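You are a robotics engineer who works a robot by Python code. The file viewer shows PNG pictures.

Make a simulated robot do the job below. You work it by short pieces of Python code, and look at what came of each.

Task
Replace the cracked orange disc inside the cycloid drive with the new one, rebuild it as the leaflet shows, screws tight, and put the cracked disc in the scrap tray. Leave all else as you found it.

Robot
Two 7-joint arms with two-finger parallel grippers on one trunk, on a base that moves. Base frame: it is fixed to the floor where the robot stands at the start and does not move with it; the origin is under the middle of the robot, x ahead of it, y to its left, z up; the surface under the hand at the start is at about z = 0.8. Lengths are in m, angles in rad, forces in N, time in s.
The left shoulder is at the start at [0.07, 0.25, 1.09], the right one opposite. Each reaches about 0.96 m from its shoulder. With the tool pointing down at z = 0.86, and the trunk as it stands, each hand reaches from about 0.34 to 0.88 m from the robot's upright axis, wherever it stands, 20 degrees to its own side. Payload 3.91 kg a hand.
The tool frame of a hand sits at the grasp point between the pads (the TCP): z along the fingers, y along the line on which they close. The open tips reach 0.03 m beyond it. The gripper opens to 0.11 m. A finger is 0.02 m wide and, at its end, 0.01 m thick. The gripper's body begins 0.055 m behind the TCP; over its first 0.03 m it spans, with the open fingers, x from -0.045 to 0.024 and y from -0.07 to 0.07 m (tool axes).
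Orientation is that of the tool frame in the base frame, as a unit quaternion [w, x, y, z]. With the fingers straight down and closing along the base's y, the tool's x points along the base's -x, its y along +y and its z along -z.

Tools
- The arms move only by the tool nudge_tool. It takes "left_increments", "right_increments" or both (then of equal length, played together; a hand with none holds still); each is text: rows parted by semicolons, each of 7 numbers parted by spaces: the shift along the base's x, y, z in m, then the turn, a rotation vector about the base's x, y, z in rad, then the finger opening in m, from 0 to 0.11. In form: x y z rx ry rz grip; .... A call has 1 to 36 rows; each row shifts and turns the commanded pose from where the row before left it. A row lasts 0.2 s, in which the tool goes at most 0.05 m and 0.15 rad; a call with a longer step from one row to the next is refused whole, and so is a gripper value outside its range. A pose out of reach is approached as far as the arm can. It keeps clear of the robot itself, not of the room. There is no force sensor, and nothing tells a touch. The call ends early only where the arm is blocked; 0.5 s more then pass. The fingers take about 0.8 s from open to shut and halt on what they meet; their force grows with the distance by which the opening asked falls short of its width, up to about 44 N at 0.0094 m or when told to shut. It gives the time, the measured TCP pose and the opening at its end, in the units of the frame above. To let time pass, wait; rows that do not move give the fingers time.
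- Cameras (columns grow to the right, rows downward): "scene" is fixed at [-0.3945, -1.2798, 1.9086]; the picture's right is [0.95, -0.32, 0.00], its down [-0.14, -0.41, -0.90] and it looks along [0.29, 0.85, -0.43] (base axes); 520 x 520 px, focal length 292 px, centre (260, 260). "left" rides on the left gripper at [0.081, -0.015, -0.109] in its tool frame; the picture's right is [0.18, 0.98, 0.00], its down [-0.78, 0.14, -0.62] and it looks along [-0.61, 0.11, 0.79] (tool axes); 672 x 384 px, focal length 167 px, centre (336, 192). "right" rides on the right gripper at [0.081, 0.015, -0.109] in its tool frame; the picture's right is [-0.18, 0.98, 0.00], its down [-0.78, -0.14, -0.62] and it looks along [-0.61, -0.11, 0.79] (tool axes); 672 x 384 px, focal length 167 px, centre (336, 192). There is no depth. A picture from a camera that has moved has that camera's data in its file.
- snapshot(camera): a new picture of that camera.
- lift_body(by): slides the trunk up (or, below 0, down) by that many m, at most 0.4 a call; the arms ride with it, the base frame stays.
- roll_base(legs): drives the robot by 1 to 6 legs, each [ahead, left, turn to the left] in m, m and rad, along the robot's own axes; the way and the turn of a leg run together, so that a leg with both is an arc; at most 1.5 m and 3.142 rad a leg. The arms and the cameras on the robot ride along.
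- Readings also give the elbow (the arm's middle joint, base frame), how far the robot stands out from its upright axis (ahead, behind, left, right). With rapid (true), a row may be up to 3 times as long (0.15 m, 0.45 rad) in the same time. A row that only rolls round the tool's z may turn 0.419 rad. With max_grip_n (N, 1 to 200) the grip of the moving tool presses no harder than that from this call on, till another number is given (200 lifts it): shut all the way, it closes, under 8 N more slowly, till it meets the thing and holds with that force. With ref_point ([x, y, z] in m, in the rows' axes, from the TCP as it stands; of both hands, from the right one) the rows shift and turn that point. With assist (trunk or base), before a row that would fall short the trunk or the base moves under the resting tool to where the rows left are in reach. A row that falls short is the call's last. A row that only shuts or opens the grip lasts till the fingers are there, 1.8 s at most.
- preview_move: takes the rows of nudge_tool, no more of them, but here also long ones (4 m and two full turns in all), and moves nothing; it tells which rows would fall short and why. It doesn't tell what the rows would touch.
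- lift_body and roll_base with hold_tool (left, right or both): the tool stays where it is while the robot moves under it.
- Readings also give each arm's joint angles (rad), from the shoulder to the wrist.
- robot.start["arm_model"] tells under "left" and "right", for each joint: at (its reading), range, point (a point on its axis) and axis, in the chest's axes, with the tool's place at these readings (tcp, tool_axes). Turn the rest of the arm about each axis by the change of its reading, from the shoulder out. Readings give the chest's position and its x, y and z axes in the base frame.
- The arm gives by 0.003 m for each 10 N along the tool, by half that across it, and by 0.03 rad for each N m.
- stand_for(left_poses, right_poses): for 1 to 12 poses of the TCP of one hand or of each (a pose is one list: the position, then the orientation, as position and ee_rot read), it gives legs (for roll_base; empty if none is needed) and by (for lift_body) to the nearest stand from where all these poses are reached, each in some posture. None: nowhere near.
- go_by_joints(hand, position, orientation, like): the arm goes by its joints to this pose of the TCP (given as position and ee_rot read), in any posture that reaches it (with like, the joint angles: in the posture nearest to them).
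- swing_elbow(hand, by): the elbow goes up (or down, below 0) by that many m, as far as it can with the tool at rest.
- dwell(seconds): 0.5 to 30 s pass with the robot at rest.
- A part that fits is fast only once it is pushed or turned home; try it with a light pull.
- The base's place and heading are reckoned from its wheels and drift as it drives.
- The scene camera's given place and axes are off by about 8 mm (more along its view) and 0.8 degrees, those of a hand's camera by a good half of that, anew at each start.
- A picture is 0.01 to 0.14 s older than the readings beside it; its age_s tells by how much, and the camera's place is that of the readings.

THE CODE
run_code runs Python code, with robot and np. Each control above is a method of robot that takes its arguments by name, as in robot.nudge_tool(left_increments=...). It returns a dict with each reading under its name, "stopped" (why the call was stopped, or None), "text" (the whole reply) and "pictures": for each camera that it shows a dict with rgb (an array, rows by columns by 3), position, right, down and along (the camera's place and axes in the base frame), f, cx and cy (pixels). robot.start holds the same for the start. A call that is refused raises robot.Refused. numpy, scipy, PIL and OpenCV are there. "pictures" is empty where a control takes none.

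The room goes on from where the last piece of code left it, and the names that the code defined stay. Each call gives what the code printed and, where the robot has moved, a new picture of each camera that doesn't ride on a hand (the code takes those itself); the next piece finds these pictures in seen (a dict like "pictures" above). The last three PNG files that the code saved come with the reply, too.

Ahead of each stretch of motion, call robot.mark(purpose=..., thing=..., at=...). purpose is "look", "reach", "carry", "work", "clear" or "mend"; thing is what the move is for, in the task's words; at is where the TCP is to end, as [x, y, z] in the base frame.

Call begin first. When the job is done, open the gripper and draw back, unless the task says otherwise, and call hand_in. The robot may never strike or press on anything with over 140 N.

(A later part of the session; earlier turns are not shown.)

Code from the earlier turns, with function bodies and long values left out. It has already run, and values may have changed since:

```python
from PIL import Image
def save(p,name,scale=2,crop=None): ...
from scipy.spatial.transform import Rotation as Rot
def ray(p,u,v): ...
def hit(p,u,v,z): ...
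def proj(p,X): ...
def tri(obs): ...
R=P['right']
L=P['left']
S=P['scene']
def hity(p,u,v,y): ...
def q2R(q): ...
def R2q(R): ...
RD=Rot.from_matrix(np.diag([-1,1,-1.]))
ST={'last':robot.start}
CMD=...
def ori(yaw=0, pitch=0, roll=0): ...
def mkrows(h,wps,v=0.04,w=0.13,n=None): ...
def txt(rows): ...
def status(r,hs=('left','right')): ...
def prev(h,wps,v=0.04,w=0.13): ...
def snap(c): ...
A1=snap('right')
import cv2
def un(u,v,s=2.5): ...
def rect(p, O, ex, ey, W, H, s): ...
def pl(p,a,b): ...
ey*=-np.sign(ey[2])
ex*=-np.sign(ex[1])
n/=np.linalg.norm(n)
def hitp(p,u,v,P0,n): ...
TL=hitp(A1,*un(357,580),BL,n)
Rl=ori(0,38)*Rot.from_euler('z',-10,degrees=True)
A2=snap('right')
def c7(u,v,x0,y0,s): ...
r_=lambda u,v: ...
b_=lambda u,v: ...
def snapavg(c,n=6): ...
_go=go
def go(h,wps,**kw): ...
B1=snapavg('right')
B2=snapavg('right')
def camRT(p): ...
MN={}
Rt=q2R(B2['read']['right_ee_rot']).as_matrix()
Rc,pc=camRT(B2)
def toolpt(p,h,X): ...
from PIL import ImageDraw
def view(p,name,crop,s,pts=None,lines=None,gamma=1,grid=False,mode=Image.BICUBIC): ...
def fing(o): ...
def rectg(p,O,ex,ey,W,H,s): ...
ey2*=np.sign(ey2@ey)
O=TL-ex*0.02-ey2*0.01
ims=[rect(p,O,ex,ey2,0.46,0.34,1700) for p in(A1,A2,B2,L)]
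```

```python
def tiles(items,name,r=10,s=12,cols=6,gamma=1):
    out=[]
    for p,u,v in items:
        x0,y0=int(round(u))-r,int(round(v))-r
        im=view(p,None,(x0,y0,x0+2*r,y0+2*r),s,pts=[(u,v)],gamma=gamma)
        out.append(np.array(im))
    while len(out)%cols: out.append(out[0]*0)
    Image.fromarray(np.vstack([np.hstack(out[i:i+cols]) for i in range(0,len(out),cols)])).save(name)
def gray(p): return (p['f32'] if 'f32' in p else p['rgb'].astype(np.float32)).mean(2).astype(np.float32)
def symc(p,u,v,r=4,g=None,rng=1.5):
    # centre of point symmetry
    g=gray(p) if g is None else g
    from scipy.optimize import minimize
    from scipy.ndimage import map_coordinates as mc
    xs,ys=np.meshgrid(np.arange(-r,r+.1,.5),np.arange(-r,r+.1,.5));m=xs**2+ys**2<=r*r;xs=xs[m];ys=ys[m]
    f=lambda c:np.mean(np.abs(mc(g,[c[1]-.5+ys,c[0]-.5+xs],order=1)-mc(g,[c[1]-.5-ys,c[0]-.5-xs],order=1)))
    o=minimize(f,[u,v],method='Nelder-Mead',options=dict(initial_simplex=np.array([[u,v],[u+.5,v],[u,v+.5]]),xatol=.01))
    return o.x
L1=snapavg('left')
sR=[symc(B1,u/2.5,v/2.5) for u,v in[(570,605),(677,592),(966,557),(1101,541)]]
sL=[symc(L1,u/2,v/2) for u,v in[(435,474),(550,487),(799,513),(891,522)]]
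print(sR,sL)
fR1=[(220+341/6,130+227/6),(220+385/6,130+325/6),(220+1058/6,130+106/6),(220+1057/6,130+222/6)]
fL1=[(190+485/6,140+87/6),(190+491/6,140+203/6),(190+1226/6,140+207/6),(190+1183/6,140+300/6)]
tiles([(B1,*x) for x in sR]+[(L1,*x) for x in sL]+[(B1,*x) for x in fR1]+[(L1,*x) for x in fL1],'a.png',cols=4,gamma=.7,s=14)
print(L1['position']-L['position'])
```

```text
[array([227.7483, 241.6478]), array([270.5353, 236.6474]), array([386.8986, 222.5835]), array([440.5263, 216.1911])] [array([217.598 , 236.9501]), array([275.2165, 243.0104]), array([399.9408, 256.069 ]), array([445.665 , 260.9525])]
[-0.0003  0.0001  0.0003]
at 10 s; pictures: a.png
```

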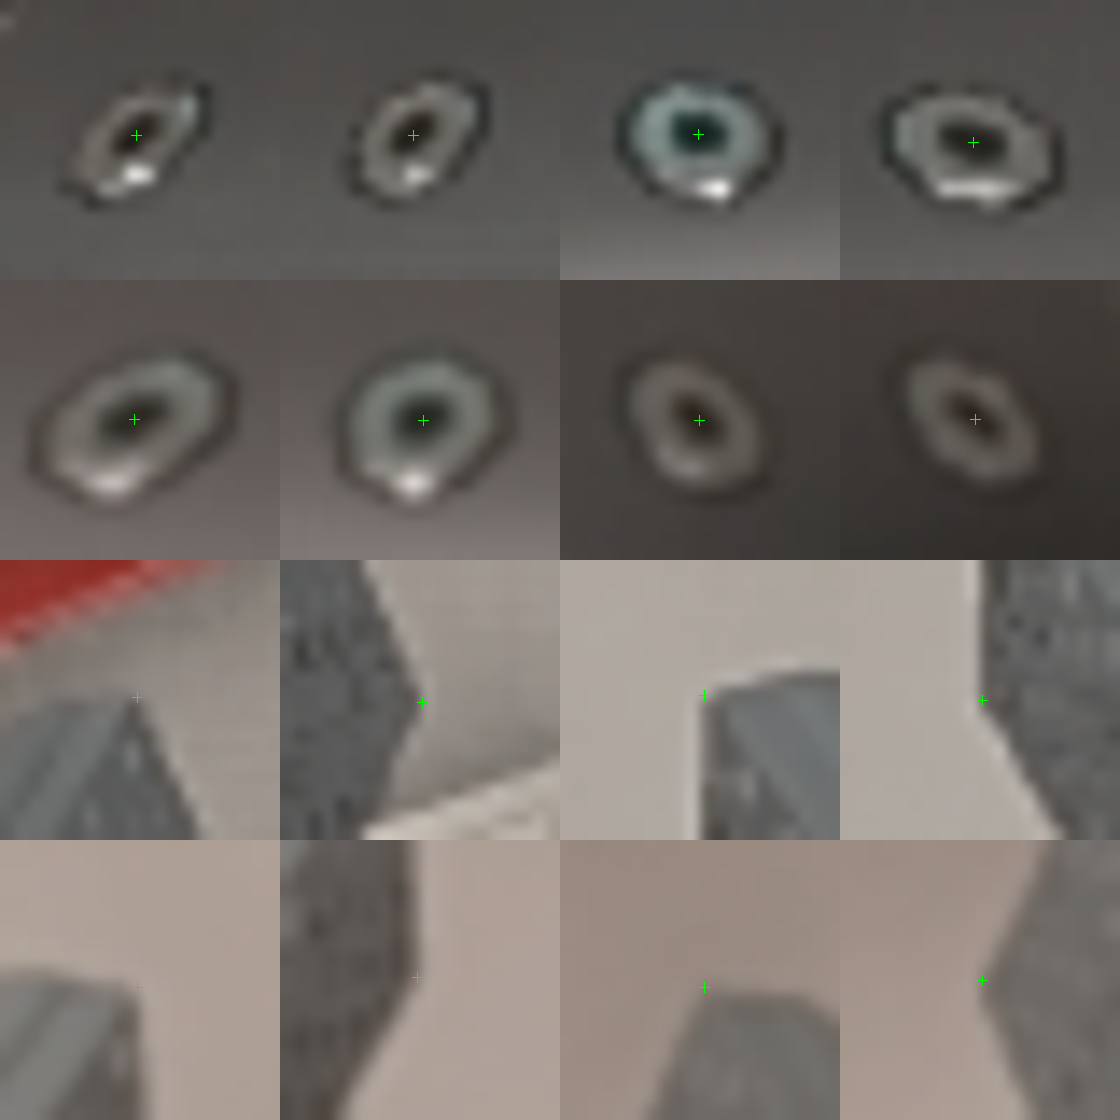

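```python
from scipy.optimize import least_squares
R['cam']='right';A1['cam']='right';A2['cam']='right';L['cam']='left'
def nomm(sg):
    az=np.arctan2(.015,.081)*sg;t=np.radians(37.95)
    a=np.array([-np.sin(t)*np.cos(az),-np.sin(t)*np.sin(az),np.cos(t)]);r=np.array([-np.sin(az),np.cos(az),0]);d=np.cross(a,r)
    return np.array([r,d,a]).T,np.array([.081,.015*sg,-.109])
MN={'right':nomm(1),'left':nomm(-1)};print(MN)
V={'R':R,'A1':A1,'A2':A2,'B1':B1,'B2':B2,'L':L1}
OBS=[];TOBS=[]
for h,s,f,o in(('right',sR,fR1,.11),('left',sL,fL1,.11)):
    for k,uv in zip([('s',-1,1),('s',-1,0),('s',1,0),('s',1,1)],s): TOBS.append((h,k,*uv,.25))
    for k,uv in zip([('f',-1,1,o),('f',-1,-1,o),('f',1,1,o),('f',1,-1,o)],f): TOBS.append((h,k,*uv,.5))
def lp(x,y): return O+ex*x/1700+ey2*y/1700
man={'p6':{'A2':(130,337),'B2':(160,337)},'p11':{'A2':(133,445),'B2':(165,450),'L':(166,434)},'pf':{'A2':(340,403),'B2':(334,404)},'p9':{'A1':(540,277),'A2':(535,282)},'p10':{'A1':(668,260),'A2':(660,268)},'p5':{'A1':(665,128),'A2':(657,135)},'p7':{'A1':(267,270),'A2':(268,272)}}
for k,d in man.items():
    for vn,xy in d.items(): OBS.append((vn,'m'+k,*proj(V[vn],lp(*xy)),1.0))
for k,a,b in[('shaft',r_(533,630),b_(519,394)),('sNR',r_(318,487),b_(110,192)),('sFL',r_(668,722),b_(858,578))]:
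    OBS.append(('R',k,*a[1:],.5));OBS.append(('B1',k,*b[1:],.5))
for i,(a,b) in enumerate([((601,188),(395,90)),((637,176),(438,53)),((674,163),(487,15))]):
    OBS.append(('R','rack%d'%(i+1),*symc(R,a[0]/2,a[1]/2),.25));OBS.append(('B1','rack%d'%(i+1),*symc(B1,b[0]/2.5,b[1]/2.5,5),.25))
OBS+= [('B2','keyS',250+358/7,20+495/7,.5),('L','keyS',1252/6,650/6,.5),('B2','keyL',250+690/7,20+1042/7,.5),('L','keyL',1385/6,926/6,.5)]
CAL={h:np.zeros(6) for h in('left','right')};VC={};PTS={};TP=np.array([.02,.03,.055,-.065,.01,.001,.03])
def orth(M):
    u,s,vt=np.linalg.svd(M);return u@vt
def corr(p,cal=None,vc=None):
    cal=CAL[p['cam']] if cal is None else cal
    Rc,pc=camRT(p);Rc=orth(Rc);pc=pc+Rc@cal[:3];Rc=Rc@Rot.from_rotvec(cal[3:]).as_matrix()
    if vc is not None: pc=pc+vc[:3];Rc=Rot.from_rotvec(vc[3:]).as_matrix()@Rc
    q=dict(p);q.update(position=pc,right=Rc[:,0],down=Rc[:,1],along=Rc[:,2]);return q
def toolcam(h,cal=None):
    Rc,pc=MN[h];return corr(dict(cam=h,position=pc,right=Rc[:,0],down=Rc[:,1],along=Rc[:,2],f=167.1,cx=336.,cy=192.),cal)
def C(vn): return corr(V[vn],None,VC.get(vn))
def tpt(k,tp):
    if k[0]=='s': return np.array([tp[0],k[1]*tp[1+k[2]],tp[3]])
    return np.array([k[2]*tp[4],k[1]*(k[3]/2+tp[5]),tp[6]])
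def BA(sp=.0004,sr=.0007,verbose=True):
    global TP
    from collections import Counter
    cnt=Counter(o[1] for o in OBS);obs=[o for o in OBS if cnt[o[1]]>1]
    vs=sorted(set(o[0] for o in obs));ps=sorted(set(o[1] for o in obs));pi={k:i for i,k in enumerate(ps)}
    Cs={v:C(v) for v in vs}
    X0=np.array([tri([(Cs[o[0]],o[2],o[3]) for o in obs if o[1]==k])[0] for k in ps])
    grp={v:(np.array([pi[o[1]] for o in obs if o[0]==v]),np.array([o[2:5] for o in obs if o[0]==v])) for v in vs}
    nv=len(vs);x0=np.r_[CAL['left'],CAL['right'],TP,np.concatenate([VC.get(v,np.zeros(6)) for v in vs]),X0.ravel()]
    def res(x,split=False):
        cal={'left':x[:6],'right':x[6:12]};tp=x[12:19];vc=x[19:19+6*nv].reshape(-1,6);X=x[19+6*nv:].reshape(-1,3);out=[]
        for i,v in enumerate(vs):
            idx,uv=grp[v];e=(proj(corr(V[v],cal[V[v]['cam']],vc[i]),X[idx])-uv[:,:2])/uv[:,2:];out.append(e.ravel())
        tc={h:toolcam(h,cal[h]) for h in cal}
        out.append(np.concatenate([(proj(tc[h],tpt(k,tp))-[u,v])/s for h,k,u,v,s in TOBS]))
        if split: return out
        out=[np.sign(e)*np.sqrt(2*4*(np.sqrt(1+e*e/4)-1)) for e in out]
        out+= [x[:12]/np.tile([.003]*3+[.006]*3,2),(tp[4:]-[.01,.001,.03])/[.0005,.001,.0007],(vc/([sp]*3+[sr]*3)).ravel()]
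        return np.concatenate(out)
    o=least_squares(res,x0,x_scale=1e-3,method='trf');x=o.x
    CAL['left']=x[:6];CAL['right']=x[6:12];TP=x[12:19]
    for i,v in enumerate(vs): VC[v]=x[19+6*i:25+6*i]
    for k in ps: PTS[k]=x[19+6*nv:].reshape(-1,3)[pi[k]]
    sd=np.sqrt(np.diag(np.linalg.inv(o.jac.T@o.jac)))
    if verbose:
        print('cost',o.cost,'n',len(o.fun)-len(x))
        print('L',x[:6]*1e3,'sd',sd[:6]*1e3);print('R',x[6:12]*1e3,'sd',sd[6:12]*1e3);print('TP',TP*1e3)
        for v,e in zip(vs+['tool'],res(x,True)): print(v,len(e)//2,'rms %.2f max %.1f'%(np.sqrt(np.mean(e**2)),np.abs(e).max()),np.round(VC.get(v,np.zeros(1))*1e3,2))
    return sd
BA();print({k:v for k,v in PTS.items()})
```

```text
{'right': (array([[-0.1821, -0.7754, -0.6047],
       [ 0.9833, -0.1436, -0.112 ],
       [ 0.    , -0.615 ,  0.7885]]), array([ 0.081,  0.015, -0.109])), 'left': (array([[ 0.1821, -0.7754, -0.6047],
       [ 0.9833,  0.1436,  0.112 ],
       [ 0.    , -0.615 ,  0.7885]]), array([ 0.081, -0.015, -0.109]))}
cost 9.997283979882235 n 45
L [ 2.5673 -4.4789  4.8401 -4.665  -1.204   1.9086] sd [0.3139 0.6338 1.16   3.2207 1.9245 1.2903]
R [ 0.2295  2.7376  0.2684 -2.1789 -2.8152  0.417 ] sd [0.3898 0.6787 1.1839 3.9954 2.2869 1.2538]
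TP [ 23.0117  25.7216  46.8311 -63.728    9.7311   1.1307  29.9794]
A1 4 rms 0.28 max 0.5 [ 0.1   0.06  0.02 -0.   -0.05  0.09]
A2 7 rms 0.32 max 0.7 [-0.02 -0.07  0.06  0.07 -0.04 -0.15]
B1 6 rms 0.16 max 0.4 [-0.17  0.15  0.01  0.1   0.11  0.02]
B2 5 rms 0.31 max 0.6 [-0.16 -0.07 -0.05 -0.01  0.09 -0.02]
L 3 rms 0.42 max 0.7 [ 0.08  0.08 -0.03  0.12 -0.08  0.04]
R 6 rms 0.26 max 0.6 [ 0.17 -0.15 -0.01 -0.12 -0.13 -0.15]
tool 16 rms 0.43 max 1.4 [0.]
{'keyL': array([0.7843, 0.0519, 0.8016]), 'keyS': array([0.6888, 0.0311, 0.8042]), 'mp10': array([ 0.8017, -0.5458,  0.9318]), 'mp11': array([ 0.7177, -0.2267,  0.8516]), 'mp5': array([ 0.8406, -0.5399,  1.0046]), 'mp6': array([ 0.749 , -0.2234,  0.9055]), 'mp7': array([ 0.777 , -0.2999,  0.935 ]), 'mp9': array([ 0.7886, -0.4639,  0.9262]), 'mpf': array([ 0.7392, -0.3449,  0.8676]), 'rack1': array([ 0.4187, -0.2414,  0.8083]), 'rack2': array([ 0.4154, -0.2095,  0.8082]), 'rack3': array([ 0.4123, -0.1772,  0.8085]), 'sFL': array([0.5527, 0.0219, 0.8971]), 'sNR': array([ 0.4828, -0.0638,  0.8969]), 'shaft': array([ 0.5168, -0.0209,  0.9078])}
at 10 s; pictures: none, as the robot has not moved
```

```python
Xl=np.array([PTS[k] for k in PTS if k.startswith('mp')]);c0=Xl.mean(0);nn=np.linalg.svd(Xl-c0)[2][2];nn*=-np.sign(nn[0]);print(nn,(Xl-c0)@nn)
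e1=np.cross([0,0,1],nn);e1/=np.linalg.norm(e1);e1*=-np.sign(e1[1]);e2=np.cross(e1,nn);e2*=-np.sign(e2[2])
O2=c0-e1*0.23-e2*0.17;s_=2000
def bodymask(p):
    m=np.ones((384,672),np.uint8)*255
    if p['cam']=='right': cv2.fillPoly(m,[np.array([(268,163),(288,163),(288,190),(276,218),(405,205),(392,165),(392,142),(435,150),(465,192),(490,215),(560,384),(140,384),(140,330),(205,222),(245,180)])],0)
    else: cv2.fillPoly(m,[np.array([(255,148),(276,148),(276,180),(255,215),(400,235),(382,190),(390,168),(430,190),(470,240),(540,384),(80,384),(155,245),(190,205),(235,165)])],0)
    m[:2]=0;m[:,:2]=0;m[:,-2:]=0
    return m
def rectm(q,O,e1,e2,W,H,s):
    g=dict(q);g['rgb']=gray(q);a=rect(g,O,e1,e2,W,H,s);g['rgb']=bodymask(q);return a,rect(g,O,e1,e2,W,H,s)>250
RI={v:rectm(C(v),O2,e1,e2,.46,.33,s_) for v in('A1','A2','B2','B1','L')}
def pmatch(a,b,x,y,r=28,sr=10,blur=1):
    if min(x,y)<r+sr or y+r+sr>=a[0].shape[0] or x+r+sr>=a[0].shape[1]: return
    if not(a[1][y-r:y+r,x-r:x+r].all() and b[1][y-r-3:y+r+3,x-r-3:x+r+3].all()): return
    t=cv2.GaussianBlur(a[0],(0,0),blur)[y-r:y+r,x-r:x+r];w=cv2.GaussianBlur(b[0],(0,0),1)[y-r-sr:y+r+sr,x-r-sr:x+r+sr]
    if t.std()<14: return
    m=cv2.matchTemplate(w,t,cv2.TM_CCOEFF_NORMED);j,i=np.unravel_index(m.argmax(),m.shape)
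    if m.max()<.85 or min(i,j)<1 or max(i,j)>2*sr-1: return
    dx=.5*(m[j,i-1]-m[j,i+1])/(m[j,i-1]-2*m[j,i]+m[j,i+1]);dy=.5*(m[j-1,i]-m[j+1,i])/(m[j-1,i]-2*m[j,i]+m[j+1,i])
    return i-sr+dx,j-sr+dy
OBS=[o for o in OBS if not o[1].startswith('lf')]
for y in range(40,640,45):
  for x in range(40,900,45):
    got=[]
    for v,bl,sg in(('A1',1,.25),('B2',2,.3),('B1',3,.3),('L',3,.3)):
        d=pmatch(RI['A2'],RI[v],x,y,blur=bl)
        if d: got.append((v,'lf%d_%d'%(x,y),*proj(C(v),O2+e1*(x+d[0])/s_+e2*(y+d[1])/s_),sg))
    if got: OBS+=got+[('A2','lf%d_%d'%(x,y),*proj(C('A2'),O2+e1*x/s_+e2*y/s_),.25)]
OBS=[o for o in OBS if not o[1].startswith('mp')]
BA();print({k:v for k,v in PTS.items() if k[:2] not in('lf','mp')})
for u,v in[(358,495),(604,440),(690,1042),(610,540)]: print(hit(C('B2'),250+u/7,20+v/7,0.803))
```

```text
[-0.8586 -0.0946  0.5039] [-0.0012  0.0003  0.0016  0.0003 -0.0017 -0.0005  0.0011]
cost 30.422960639387963 n 114
L [ 2.8215 -4.8528  4.5369 -7.63   -2.4528  1.0288] sd [0.2432 0.5447 0.8003 2.6165 1.3452 0.9994]
R [-0.1415  2.2893 -0.0261 -5.1856 -0.6884  1.1274] sd [0.2996 0.5384 0.8049 2.5873 1.6247 1.091 ]
TP [ 23.8967  25.5002  46.4363 -64.2366   9.7532   1.1941  29.931 ]
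A1 33 rms 0.09 max 0.4 [ 0.35  0.09 -0.01  0.05 -0.2   0.18]
A2 60 rms 0.23 max 1.6 [-0.35 -0.03  0.09 -0.02  0.11 -0.19]
B1 14 rms 0.23 max 0.7 [-0.17  0.17  0.02  0.1   0.1   0.06]
B2 20 rms 0.44 max 2.1 [-0.14 -0.15 -0.19  0.16  0.08 -0.14]
L 12 rms 1.23 max 3.9 [ 0.11  0.09  0.11 -0.07 -0.17  0.17]
R 6 rms 0.28 max 0.6 [ 0.19 -0.17 -0.02 -0.13 -0.14 -0.17]
tool 16 rms 0.44 max 1.4 [0.]
{'keyL': array([0.7841, 0.0521, 0.8028]), 'keyS': array([0.6888, 0.0316, 0.8062]), 'rack1': array([ 0.4193, -0.2413,  0.8079]), 'rack2': array([ 0.416 , -0.2093,  0.8078]), 'rack3': array([ 0.4128, -0.177 ,  0.8082]), 'sFL': array([0.5524, 0.0216, 0.8985]), 'sNR': array([ 0.483 , -0.0636,  0.8974]), 'shaft': array([ 0.5168, -0.021 ,  0.9087])}
[0.6891 0.0309 0.803 ]
[0.693  0.0642 0.803 ]
[0.7837 0.0521 0.803 ]
[0.7042 0.0616 0.803 ]
at 10 s; pictures: none, as the robot has not moved
```

```python
KG=np.array([0.7735,0.0534,0.8296])
robot.mark(purpose='reach',thing='hex key',at=list(KG))
go('right',[dict(p=KG+[0,0,0.012],R=ori(-6.8),g=0.02,v=.025),dict(p=KG,v=0.006)])
K0=snapavg('right');V['K0']=K0
print(toolpt(K0,'right',[0,0,0]))
view(K0,'a.png',(260,40,420,230),6,gamma=.8)
```

```text
right t=10.9 p [0.7741 0.0528 0.8295] err mm [ 0.6 -0.6 -0.1] rot err deg [-0.11  0.01 -0.2 ] open 0.0209 q [ 1.471 -0.237 -1.531  0.353 -1.665  1.499 -2.428]
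[0.7753 0.0552 0.8309]
at 11 s; pictures: scene, a.png
```

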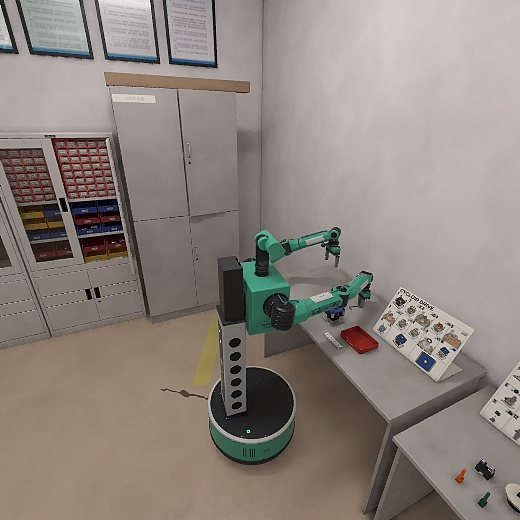

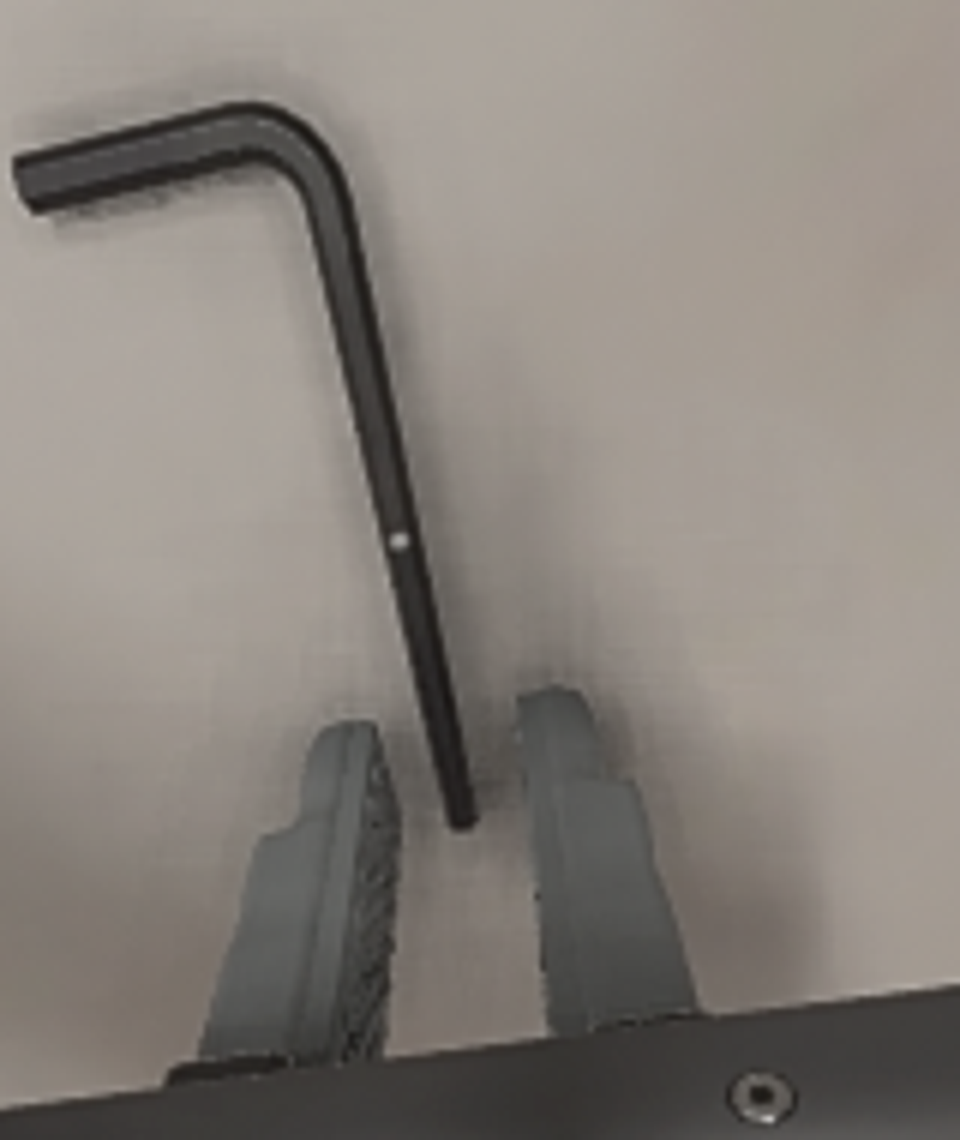

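```python
OBS+=[('K0','keyS',260+22/6,40+185/6,.4),('K0','keyL',260+463/6,40+826/6,.4)]
BA();print(PTS['keyS'],PTS['keyL'])
Rt=q2R(K0['read']['right_ee_rot']).as_matrix();Rc,pc=camRT(K0);print(Rt.T@Rc,Rt.T@(pc-K0['read']['right_position']))
print(K0['read'])
r=robot.dwell(seconds=0.5);print(r['right_position'],r['right_ee_rot'])
K0b=snapavg('right',2);print(K0b['position'],K0['position'])
```

```text
cost 32.150142862183834 n 118
L [ 2.8557 -5.0496  4.7235 -8.8767 -2.5317  0.9403] sd [0.2409 0.5233 0.79   2.4455 1.323  0.9946]
R [-0.2178  2.0754  0.1572 -6.3178 -0.2671  1.1459] sd [0.2945 0.5128 0.7948 2.4259 1.605  1.0813]
TP [ 24.0587  25.4295  46.3079 -64.1488   9.7458   1.1171  29.9224]
A1 33 rms 0.09 max 0.4 [ 0.32  0.09 -0.    0.06 -0.19  0.17]
A2 60 rms 0.23 max 1.7 [-0.3  -0.04  0.07 -0.03  0.1  -0.19]
B1 14 rms 0.23 max 0.7 [-0.16  0.18  0.02  0.1   0.1   0.08]
B2 20 rms 0.49 max 2.1 [ 0.05  0.06 -0.09  0.25 -0.06 -0.08]
K0 2 rms 0.38 max 0.5 [-0.23 -0.24 -0.08 -0.1   0.13 -0.05]
L 12 rms 1.23 max 3.9 [ 0.13  0.13  0.1  -0.02 -0.2   0.17]
R 6 rms 0.29 max 0.6 [ 0.19 -0.18 -0.02 -0.14 -0.15 -0.18]
tool 16 rms 0.44 max 1.3 [0.]
[0.6892 0.0318 0.8059] [0.7845 0.0527 0.8038]
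[[-0.1789 -0.7749 -0.6062]
 [ 0.9838 -0.1412 -0.1099]
 [-0.0002 -0.616   0.7878]] [ 0.0803  0.0172 -0.1103]
{'stopped': None, 't': 10.9, 'left_position': [0.6553, 0.2763, 1.0608], 'left_ee_rot': [-0.001, 0.001, 1.0, -0.001], 'left_opening': 0.1098, 'left_joint angles': [1.559, 0.681, -1.103, 1.449, 1.497, -2.025, 0.749], 'left_elbow': [0.393, 0.4871, 1.0918], 'right_position': [0.7741, 0.0528, 0.8295], 'right_ee_rot': [0.0, 0.061, 0.998, -0.001], 'right_opening': 0.0209, 'right_joint angles': [1.471, -0.237, -1.531, 0.353, -1.665, 1.499, -2.428], 'right_elbow': [0.4513, -0.1363, 1.0486], "right joints allow a turn about the tool's z of": [5.411, -0.524], 'trunk travel left (down, up)': [-0.525, 0.415], 'robot x, y, heading': [0.0003, 0.0016, -0.001], 'stands out': [0.829, 0.29, 0.575, 0.32], 'chest position': [0.005, 0.0024, 1.0877], 'chest axes': [[1.0, 0.0, -0.0048], [0.0, 1.0, -0.0017], [0.0048, 0.0017, 1.0]]}
[0.7741, 0.0528, 0.8295] [0.0, 0.061, 0.998, -0.001]
[0.6965 0.0798 0.9398] [0.6965 0.0799 0.9398]
at 11 s; pictures: scene
```

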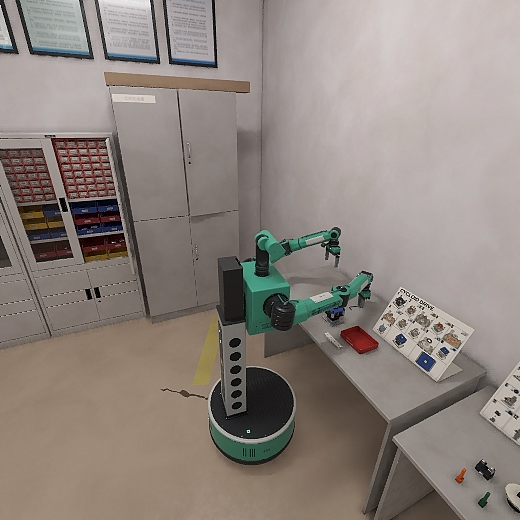

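```python
def nomm(sg):
    az=np.radians(10.31)*sg;t=np.radians(37.97)
    a=np.array([-np.sin(t)*np.cos(az),-np.sin(t)*np.sin(az),np.cos(t)]);r=np.array([-np.sin(az),np.cos(az),0]);d=np.cross(a,r)
    return np.array([r,d,a]).T,np.array([.081,.015*sg,-.109])
MN={'right':nomm(1),'left':nomm(-1)}
def tcp(p):
    h=p['cam'];Rc,pc=camRT(p);Rt=orth(Rc)@MN[h][0].T;return pc-Rt@MN[h][1],Rot.from_matrix(Rt)
for p,c,Rc_ in[(R,robot.start['right_position'],RD),(A1,[0.74,-0.40,1.08],ori(0,50)),(A2,[0.725,-0.345,0.975],Rl),(B1,[0.585,-0.06,0.985],ori(-7)),(B2,[0.755,0.045,0.875],ori(-7)),(K0,KG,ori(-6.8)),(L,robot.start['left_position'],RD),(L1,robot.start['left_position'],RD)]:
    t,Rt=tcp(p);print((t-c)*1e3,(Rt*Rc_.inv()).as_rotvec(degrees=True))
sd=BA(sp=.0002,sr=.0003);print(PTS['keyS'],PTS['keyL'])
```

```text
[-0.3059  0.4997 -0.0388] [-0.0296  0.1038 -0.0312]
[-0.5298 -0.4474 -0.318 ] [ 0.0956 -0.009   0.0166]
[-0.7995 -0.3557 -0.2731] [ 0.0952 -0.133   0.0402]
[ 0.0308  0.9398 -2.0368] [-0.1422 -0.0739  0.0507]
[-0.4826 -0.0067 -0.6259] [-0.0772  0.0432  0.0728]
[1.6736 1.5344 1.3231] [-0.1132 -0.0541 -0.1931]
[-0.7279 -1.024  -1.4859] [ 0.0109  0.1337 -0.1025]
[-1.0817 -0.9768 -1.2329] [ 0.0059  0.1661 -0.1333]
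cost 33.22334787394287 n 118
L [ 3.2079 -5.0027  3.9736 -8.4654 -2.7087  0.3462] sd [0.2081 0.4739 0.6034 2.0377 0.9627 0.8555]
R [-0.568   2.0236 -0.5582 -6.9915 -0.0271  2.7047] sd [0.2661 0.4509 0.5965 1.8563 1.3323 0.9198]
TP [ 24.7193  25.3186  46.1192 -64.9053   9.7901   1.3713  29.9576]
A1 33 rms 0.11 max 0.5 [ 0.21  0.04 -0.01  0.01 -0.09  0.09]
A2 60 rms 0.24 max 1.6 [-0.24 -0.02  0.03 -0.    0.05 -0.09]
B1 14 rms 0.26 max 0.7 [-0.09  0.08 -0.01  0.05  0.05 -0.  ]
B2 20 rms 0.50 max 2.0 [ 0.1   0.03  0.    0.02 -0.02  0.05]
K0 2 rms 0.49 max 0.7 [-0.07 -0.1  -0.02 -0.03  0.03 -0.01]
L 12 rms 1.24 max 3.6 [-0.    0.04  0.    0.04 -0.02 -0.01]
R 6 rms 0.35 max 0.8 [ 0.09 -0.08 -0.   -0.05 -0.05 -0.04]
tool 16 rms 0.38 max 1.1 [0.]
[0.6889 0.0315 0.8056] [0.7843 0.0526 0.8043]
at 11 s; pictures: none, as the robot has not moved
```

```python
go('right',[dict(p=KG+[0,0,-0.0005],g=0.0,n=1),dict(n=3)])
K1=snapavg('right',3);print(tcp(K1)[0])
robot.mark(purpose='carry',thing='hex key',at=[0.72,0.08,0.98])
go('right',[dict(p=KG+[-0.002,0,0.015],v=.008),dict(p=KG+[-0.015,0.0,0.05],v=.02)])
K2=snapavg('right',3);print(tcp(K2)[0])
a=view(K1,None,(260,40,420,230),5,gamma=.8);b=view(K2,None,(260,40,420,230),5,gamma=.8)
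Image.fromarray(np.hstack([a,b])).save('a.png')
```

```text
right t=12.6 p [0.7749 0.0549 0.8298] err mm [1.4 1.5 0.7] rot err deg [-0.11  0.01 -0.2 ] open 0.0041 q [ 1.471 -0.241 -1.531  0.347 -1.665  1.499 -2.429]
[0.7758 0.0551 0.8305]
right t=14.4 p [0.7571 0.0537 0.8814] err mm [-1.4  0.3  1.8] rot err deg [-0.11  0.01 -0.2 ] open 0.0041 q [ 1.534 -0.12  -1.513  0.62  -1.646  1.574 -2.281]
[0.7579 0.0531 0.8808]
at 14 s; pictures: scene, a.png
```

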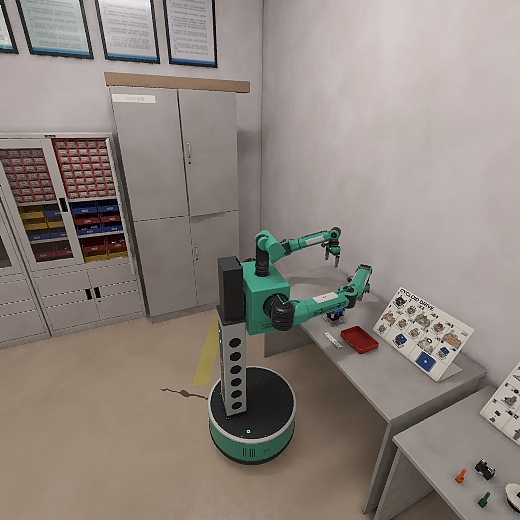

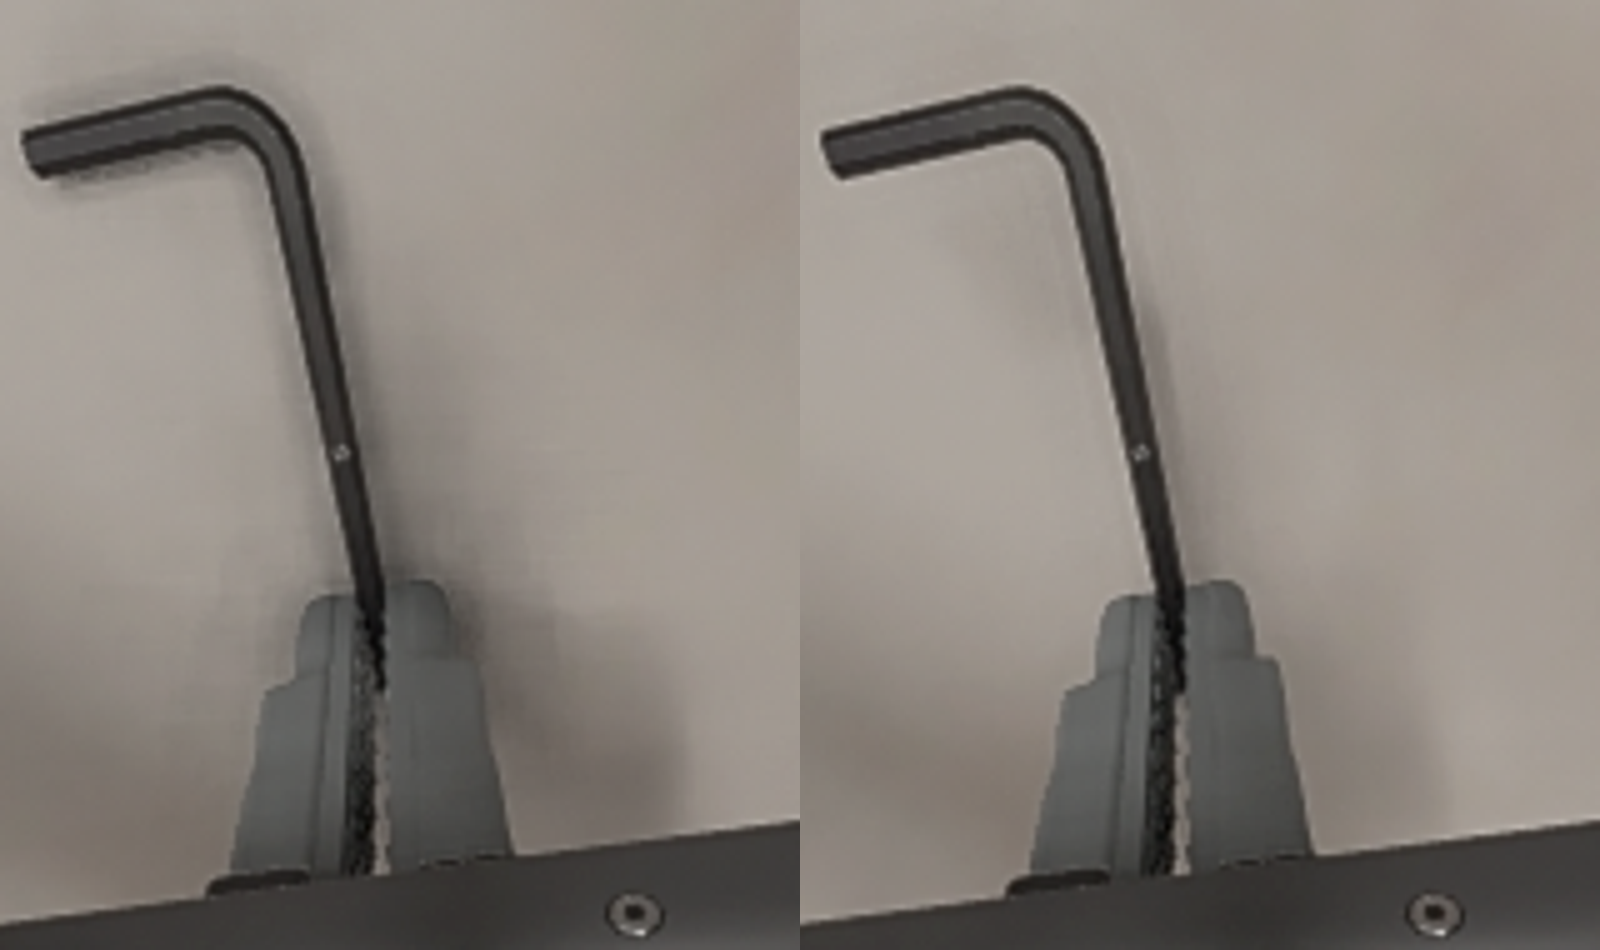

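```python
def tv(p):
    q=toolcam(p['cam']);q['rgb']=p['rgb']
    if 'f32' in p:q['f32']=p['f32']
    return q
T2=tv(K2)
im=rect(T2,[0.105,-0.04,0.0275],[0,1,0],[-1,0,0],0.06,0.125,10000)
im=Image.fromarray((255*(im/255.)**.7).astype(np.uint8));d=ImageDraw.Draw(im)
for k in range(0,1250,100): d.line([0,k,20,k],fill='yellow');d.text((22,k),str(105-k//10),fill='yellow')
for k in range(0,600,100): d.line([k,0,k,20],fill='yellow');d.text((k+2,22),str(-40+k//10),fill='yellow')
im.save('a.png')
def go2(wl,wr,v=0.04,w=0.13,preview=False,**kw):
    rl,el=mkrows('left',wl,v,w);rr,er=mkrows('right',wr,v,w)
    k=max(len(rl),len(rr));rl+=[[0]*6+[el['g']]]*(k-len(rl));rr+=[[0]*6+[er['g']]]*(k-len(rr))
    if preview:
        r=robot.preview_move(left_increments=txt(rl),right_increments=txt(rr));print(k,r['text']);return r
    for i in range(0,k,36):
        r=robot.nudge_tool(left_increments=txt(rl[i:i+36]),right_increments=txt(rr[i:i+36]),**kw);ST['move']=r
        if r.get('stopped'):break
    CMD['left']=el;CMD['right']=er;status(r);return r
RH=ori(0,0,90);print(RH.as_matrix())
for H in ([0.68,0.06,0.96],[0.66,0.10,0.95],[0.70,0.10,0.93]):
    H=np.array(H)
    lg=H+RH.apply([0.08,0,0.0275])+[0.007,0,0.018]
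    go2([dict(p=lg+[0,0,0.05],R=RD,g=.03,n=13),dict(p=lg,n=3)],[dict(p=H,R=RH,n=13)],preview=True)
```

```text
[[-1.  0.  0.]
 [ 0.  0.  1.]
 [ 0.  1. -0.]]
16 every row is in reach
16 every row is in reach
16 every row is in reach
at 14 s; pictures: scene, a.png
```

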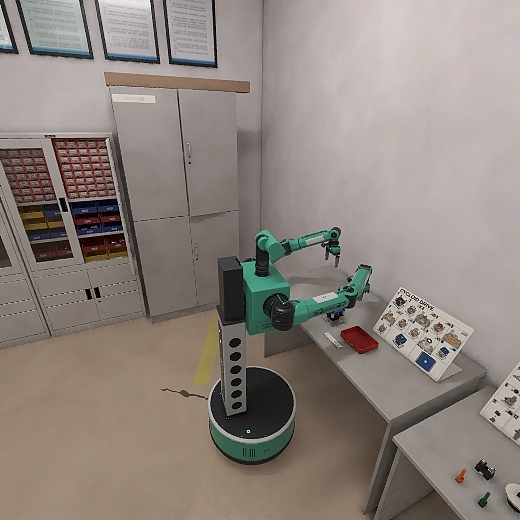

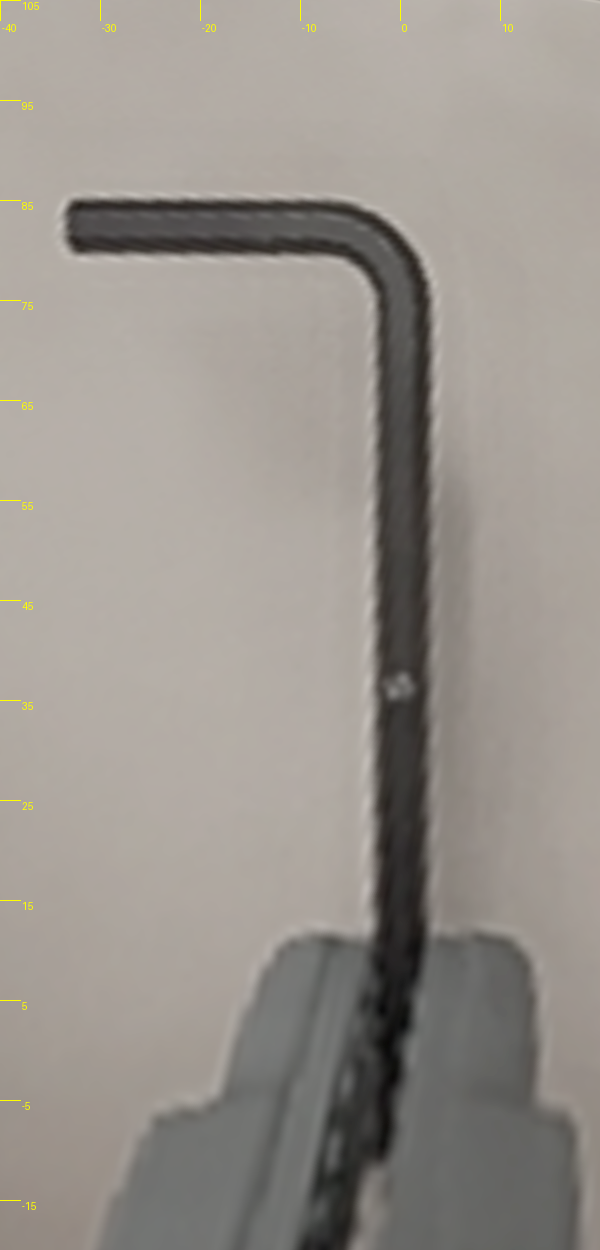

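```python
H=np.array([0.70,0.08,0.95])
lg=H+RH.apply([0.0824,0,0.0275])+[0.007,0,0.016];print(lg)
robot.mark(purpose='carry',thing='hex key',at=list(H))
go2([dict(p=lg+[0,0.03,0.075],R=RD,g=.03,n=10),dict(p=lg+[0,0,0.03],n=4)],[dict(p=[0.735,0.06,0.935],R=ori(-4,0,30),n=4),dict(p=H,R=RH,n=9)])
H1=snapavg('left');H2=snapavg('right');V['H1']=H1;V['H2']=H2
print(tcp(H1)[0]-CMD['left']['p'],tcp(H2)[0]-H)
save(H1,'a.png',2.3);save(H2,'b.png',2.3)
```

```text
[0.6246 0.1075 0.966 ]
left t=18.4 p [0.623  0.1189 1.0112] err mm [-1.6 11.4 15.2] rot err deg [ 0.   -0.11  0.11] open 0.0305 q [ 1.723  0.51  -1.482  1.562  1.698 -1.73   1.07 ]
right t=18.4 p [0.6994 0.0779 0.9513] err mm [-0.6 -2.1  1.3] rot err deg [-3.49 -0.32 -0.32] open 0.0041 q [ 1.002  0.248 -0.866  1.243 -1.005  0.916 -2.775]
STOPPED stopped in row 14 (right hand): the arm was blocked; the commanded pose is now the measured one t: 18.4
left_position: [0.623, 0.1189, 1.0112]
left_ee_rot: [0.001, -0.001, 1.0, 0.0]
left_opening: 0.0305
left_joint angles: [1.723, 0.51, -1.482, 1.562, 1.698, -1.73, 1.07]
left_elbow: [0.4234, 0.428, 1.1425]
right_position: [0.6994, 0.0779, 0.9513]
right_ee_rot: [0.004, 0.0, 0.728, 0.685]
right_opening: 0.0041
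right_joint angles: [1.002, 0.248, -0.866, 1.243, -1.005, 0.916, -2.775]
right_elbow: [0.4072, -0.3305, 0.8892]
left joints allow a turn about the tool's z of: [4.014, -1.92]
right joints allow a turn about the tool's z of: [6.283, -0.175]
trunk travel left (down, up): [-0.522, 0.418]
robot x, y, heading: [0.0002, 0.0017, -0.001]
stands out: [0.756, 0.29, 0.503, 0.42]
chest position: [0.0048, 0.0003, 1.0867]
chest axes: [[1.0, 0.0, -0.0047], [0.0, 1.0, -0.0004], [0.0047, 0.0004, 1.0]]
stopped in row 14 (right hand): the arm was blocked; the commanded pose is now the measured one
[-0.0006  0.0108  0.0148] [-0.0008 -0.0015  0.0032]
at 18 s; pictures: scene, a.png, b.png
```

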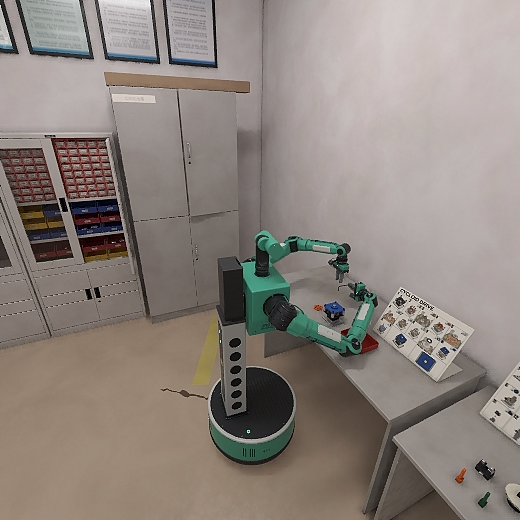

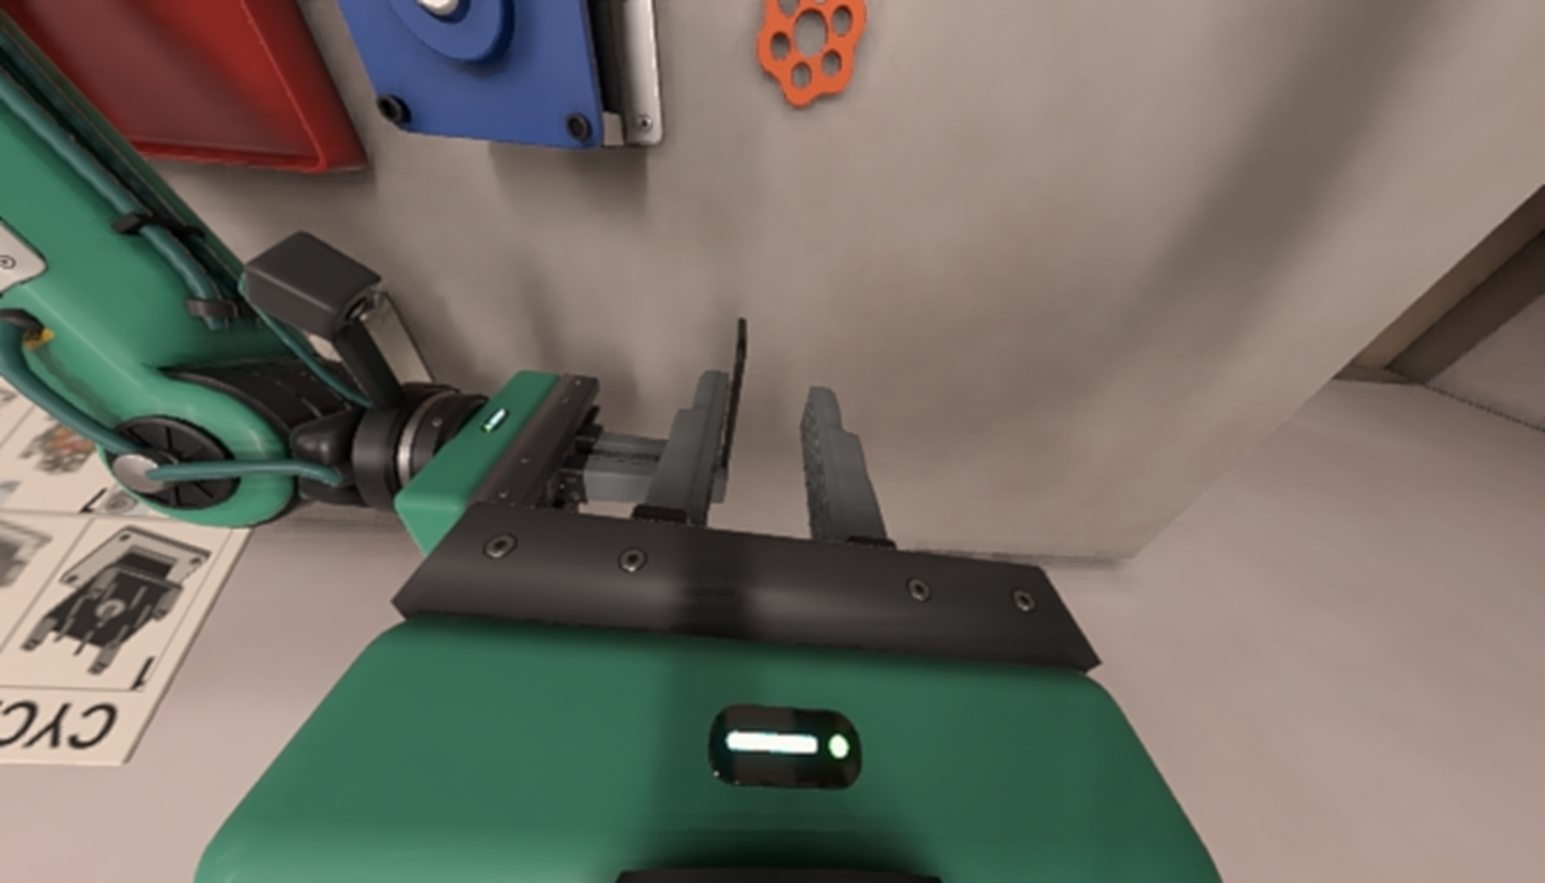

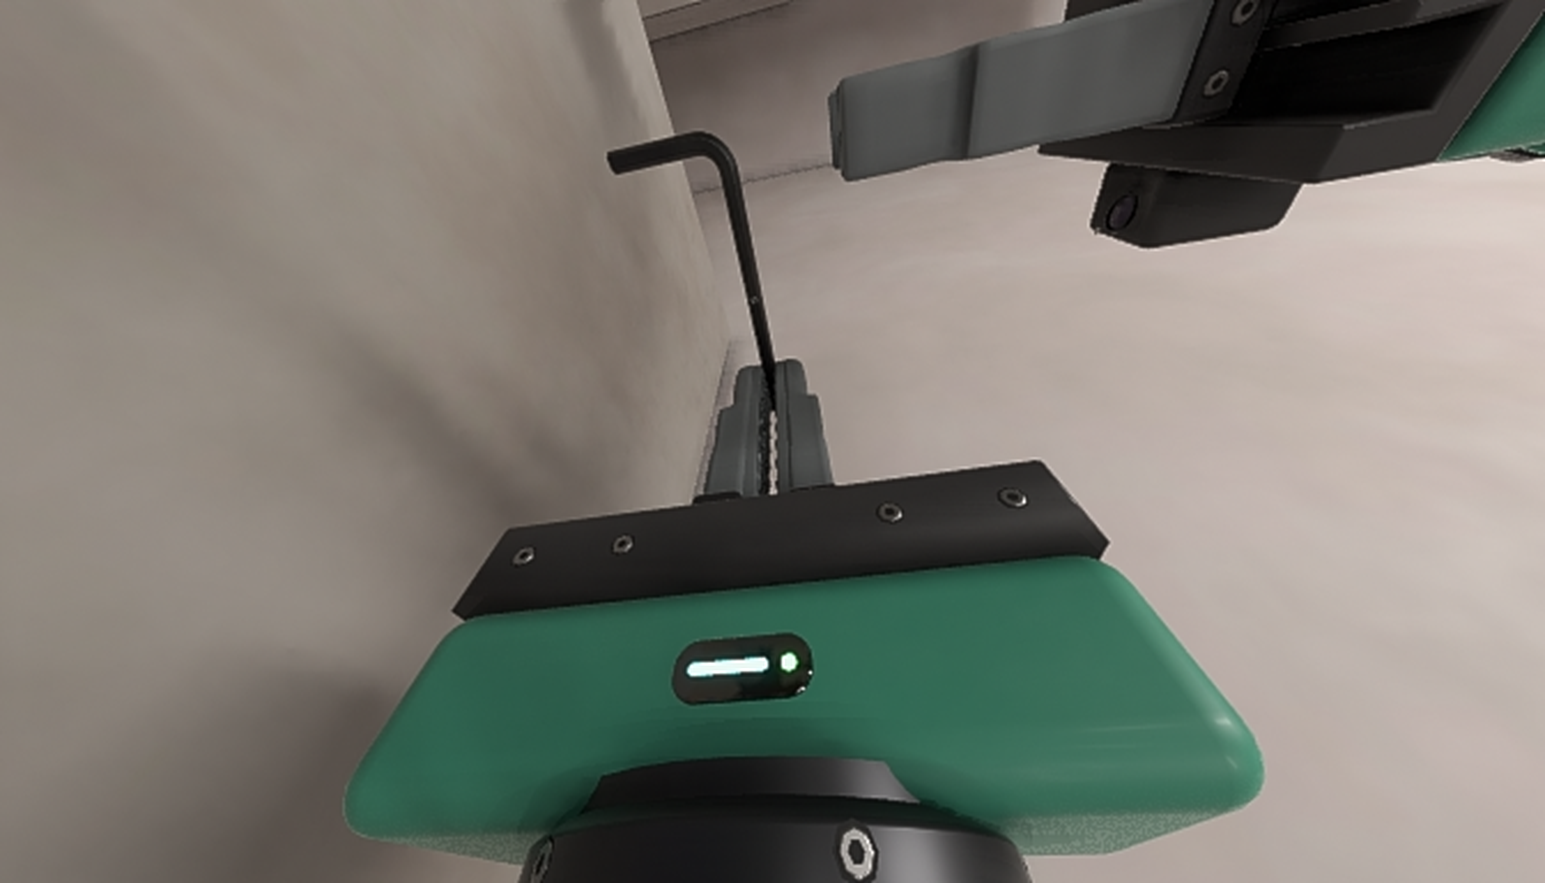

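```python
S2=snapavg('scene',3)
a=view(S2,None,(300,270,400,370),8);b=view(S,None,(300,270,400,370),8)
Image.fromarray(np.hstack([a,b])).save('a.png')
# tray corner before/after
print(hit(C('L'),125/2,47/2,0.83),hit(corr(H1),367/2.3,167/2.3,0.83),hit(C('L'),125/2,47/2,0.80),hit(corr(H1),367/2.3,167/2.3,0.80))
def sync(h):
    r=ST['move'];CMD[h]['p']=np.array(r[h+'_position']);CMD[h]['R']=q2R(r[h+'_ee_rot'])
for h,p in(('left',H1),('right',H2)):
    CMD[h]['p'],CMD[h]['R']=tcp(p);print(CMD[h]['p'],CMD[h]['R'].as_matrix())
```

```text
[ 0.5998 -0.1252  0.83  ] [ 0.5997 -0.1327  0.83  ] [ 0.6023 -0.1602  0.8   ] [ 0.606 -0.158  0.8  ]
[0.624  0.1183 1.0108] [[-1.     -0.0021  0.0033]
 [-0.0021  1.     -0.001 ]
 [-0.0033 -0.001  -1.    ]]
[0.6992 0.0785 0.9532] [[-1.     -0.0045  0.0068]
 [ 0.0065  0.0618  0.9981]
 [-0.0049  0.9981 -0.0618]]
at 18 s; pictures: a.png
```

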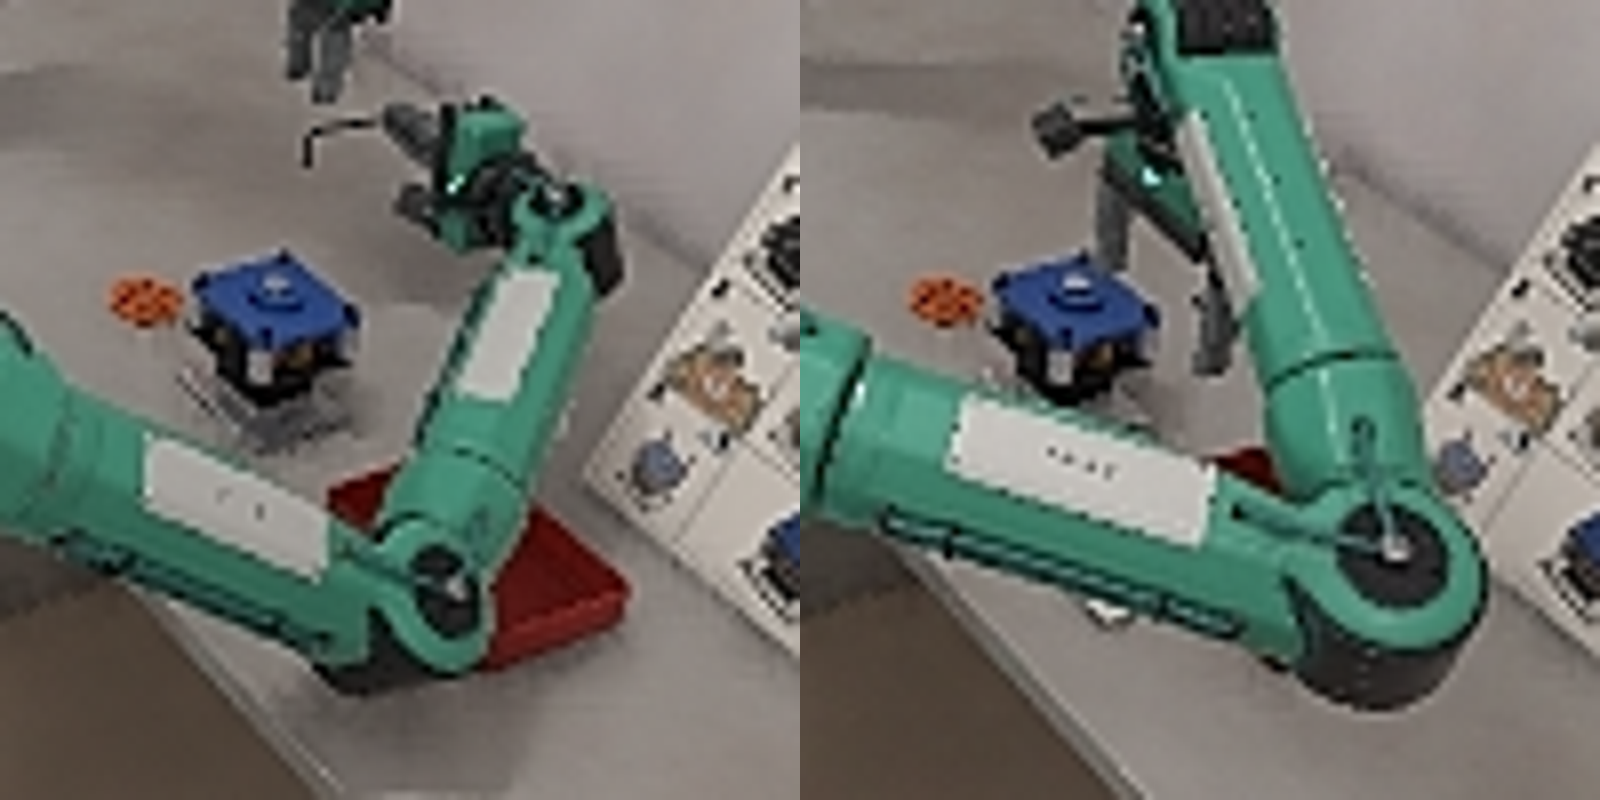

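```python
robot.mark(purpose='mend',thing='right elbow near the table',at=list(H))
r=robot.swing_elbow(hand='right',by=0.07);ST['move']=r;print(r['text'])
H3=snapavg('right');H4=snapavg('left',2)
print(tcp(H3)[0],tcp(H3)[1].as_matrix(),tcp(H4)[0])
```

```text
t: 19.5
left_position: [0.6232, 0.1188, 1.0107]
left_ee_rot: [0.001, -0.001, 1.0, 0.0]
left_opening: 0.0305
left_joint angles: [1.723, 0.511, -1.482, 1.562, 1.698, -1.73, 1.07]
left_elbow: [0.4236, 0.4248, 1.1438]
right_position: [0.6997, 0.0778, 0.9512]
right_ee_rot: [0.004, 0.0, 0.728, 0.685]
right_opening: 0.0041
right_joint angles: [1.203, 0.354, -1.253, 1.244, -0.536, 0.749, -3.002]
right_elbow: [0.4304, -0.3702, 0.9533]
trunk travel left (down, up): [-0.522, 0.418]
robot x, y, heading: [0.0003, 0.0016, -0.001]
stands out: [0.751, 0.29, 0.503, 0.455]
chest position: [0.0051, -0.0001, 1.0856]
chest axes: [[1.0, 0.0, -0.0048], [0.0, 1.0, -0.0002], [0.0048, 0.0002, 1.0]]
[0.6995 0.0783 0.953 ] [[-1.     -0.004   0.008 ]
 [ 0.0078  0.0615  0.9981]
 [-0.0045  0.9981 -0.0614]] [0.6242 0.1182 1.0103]
at 20 s; pictures: scene
```

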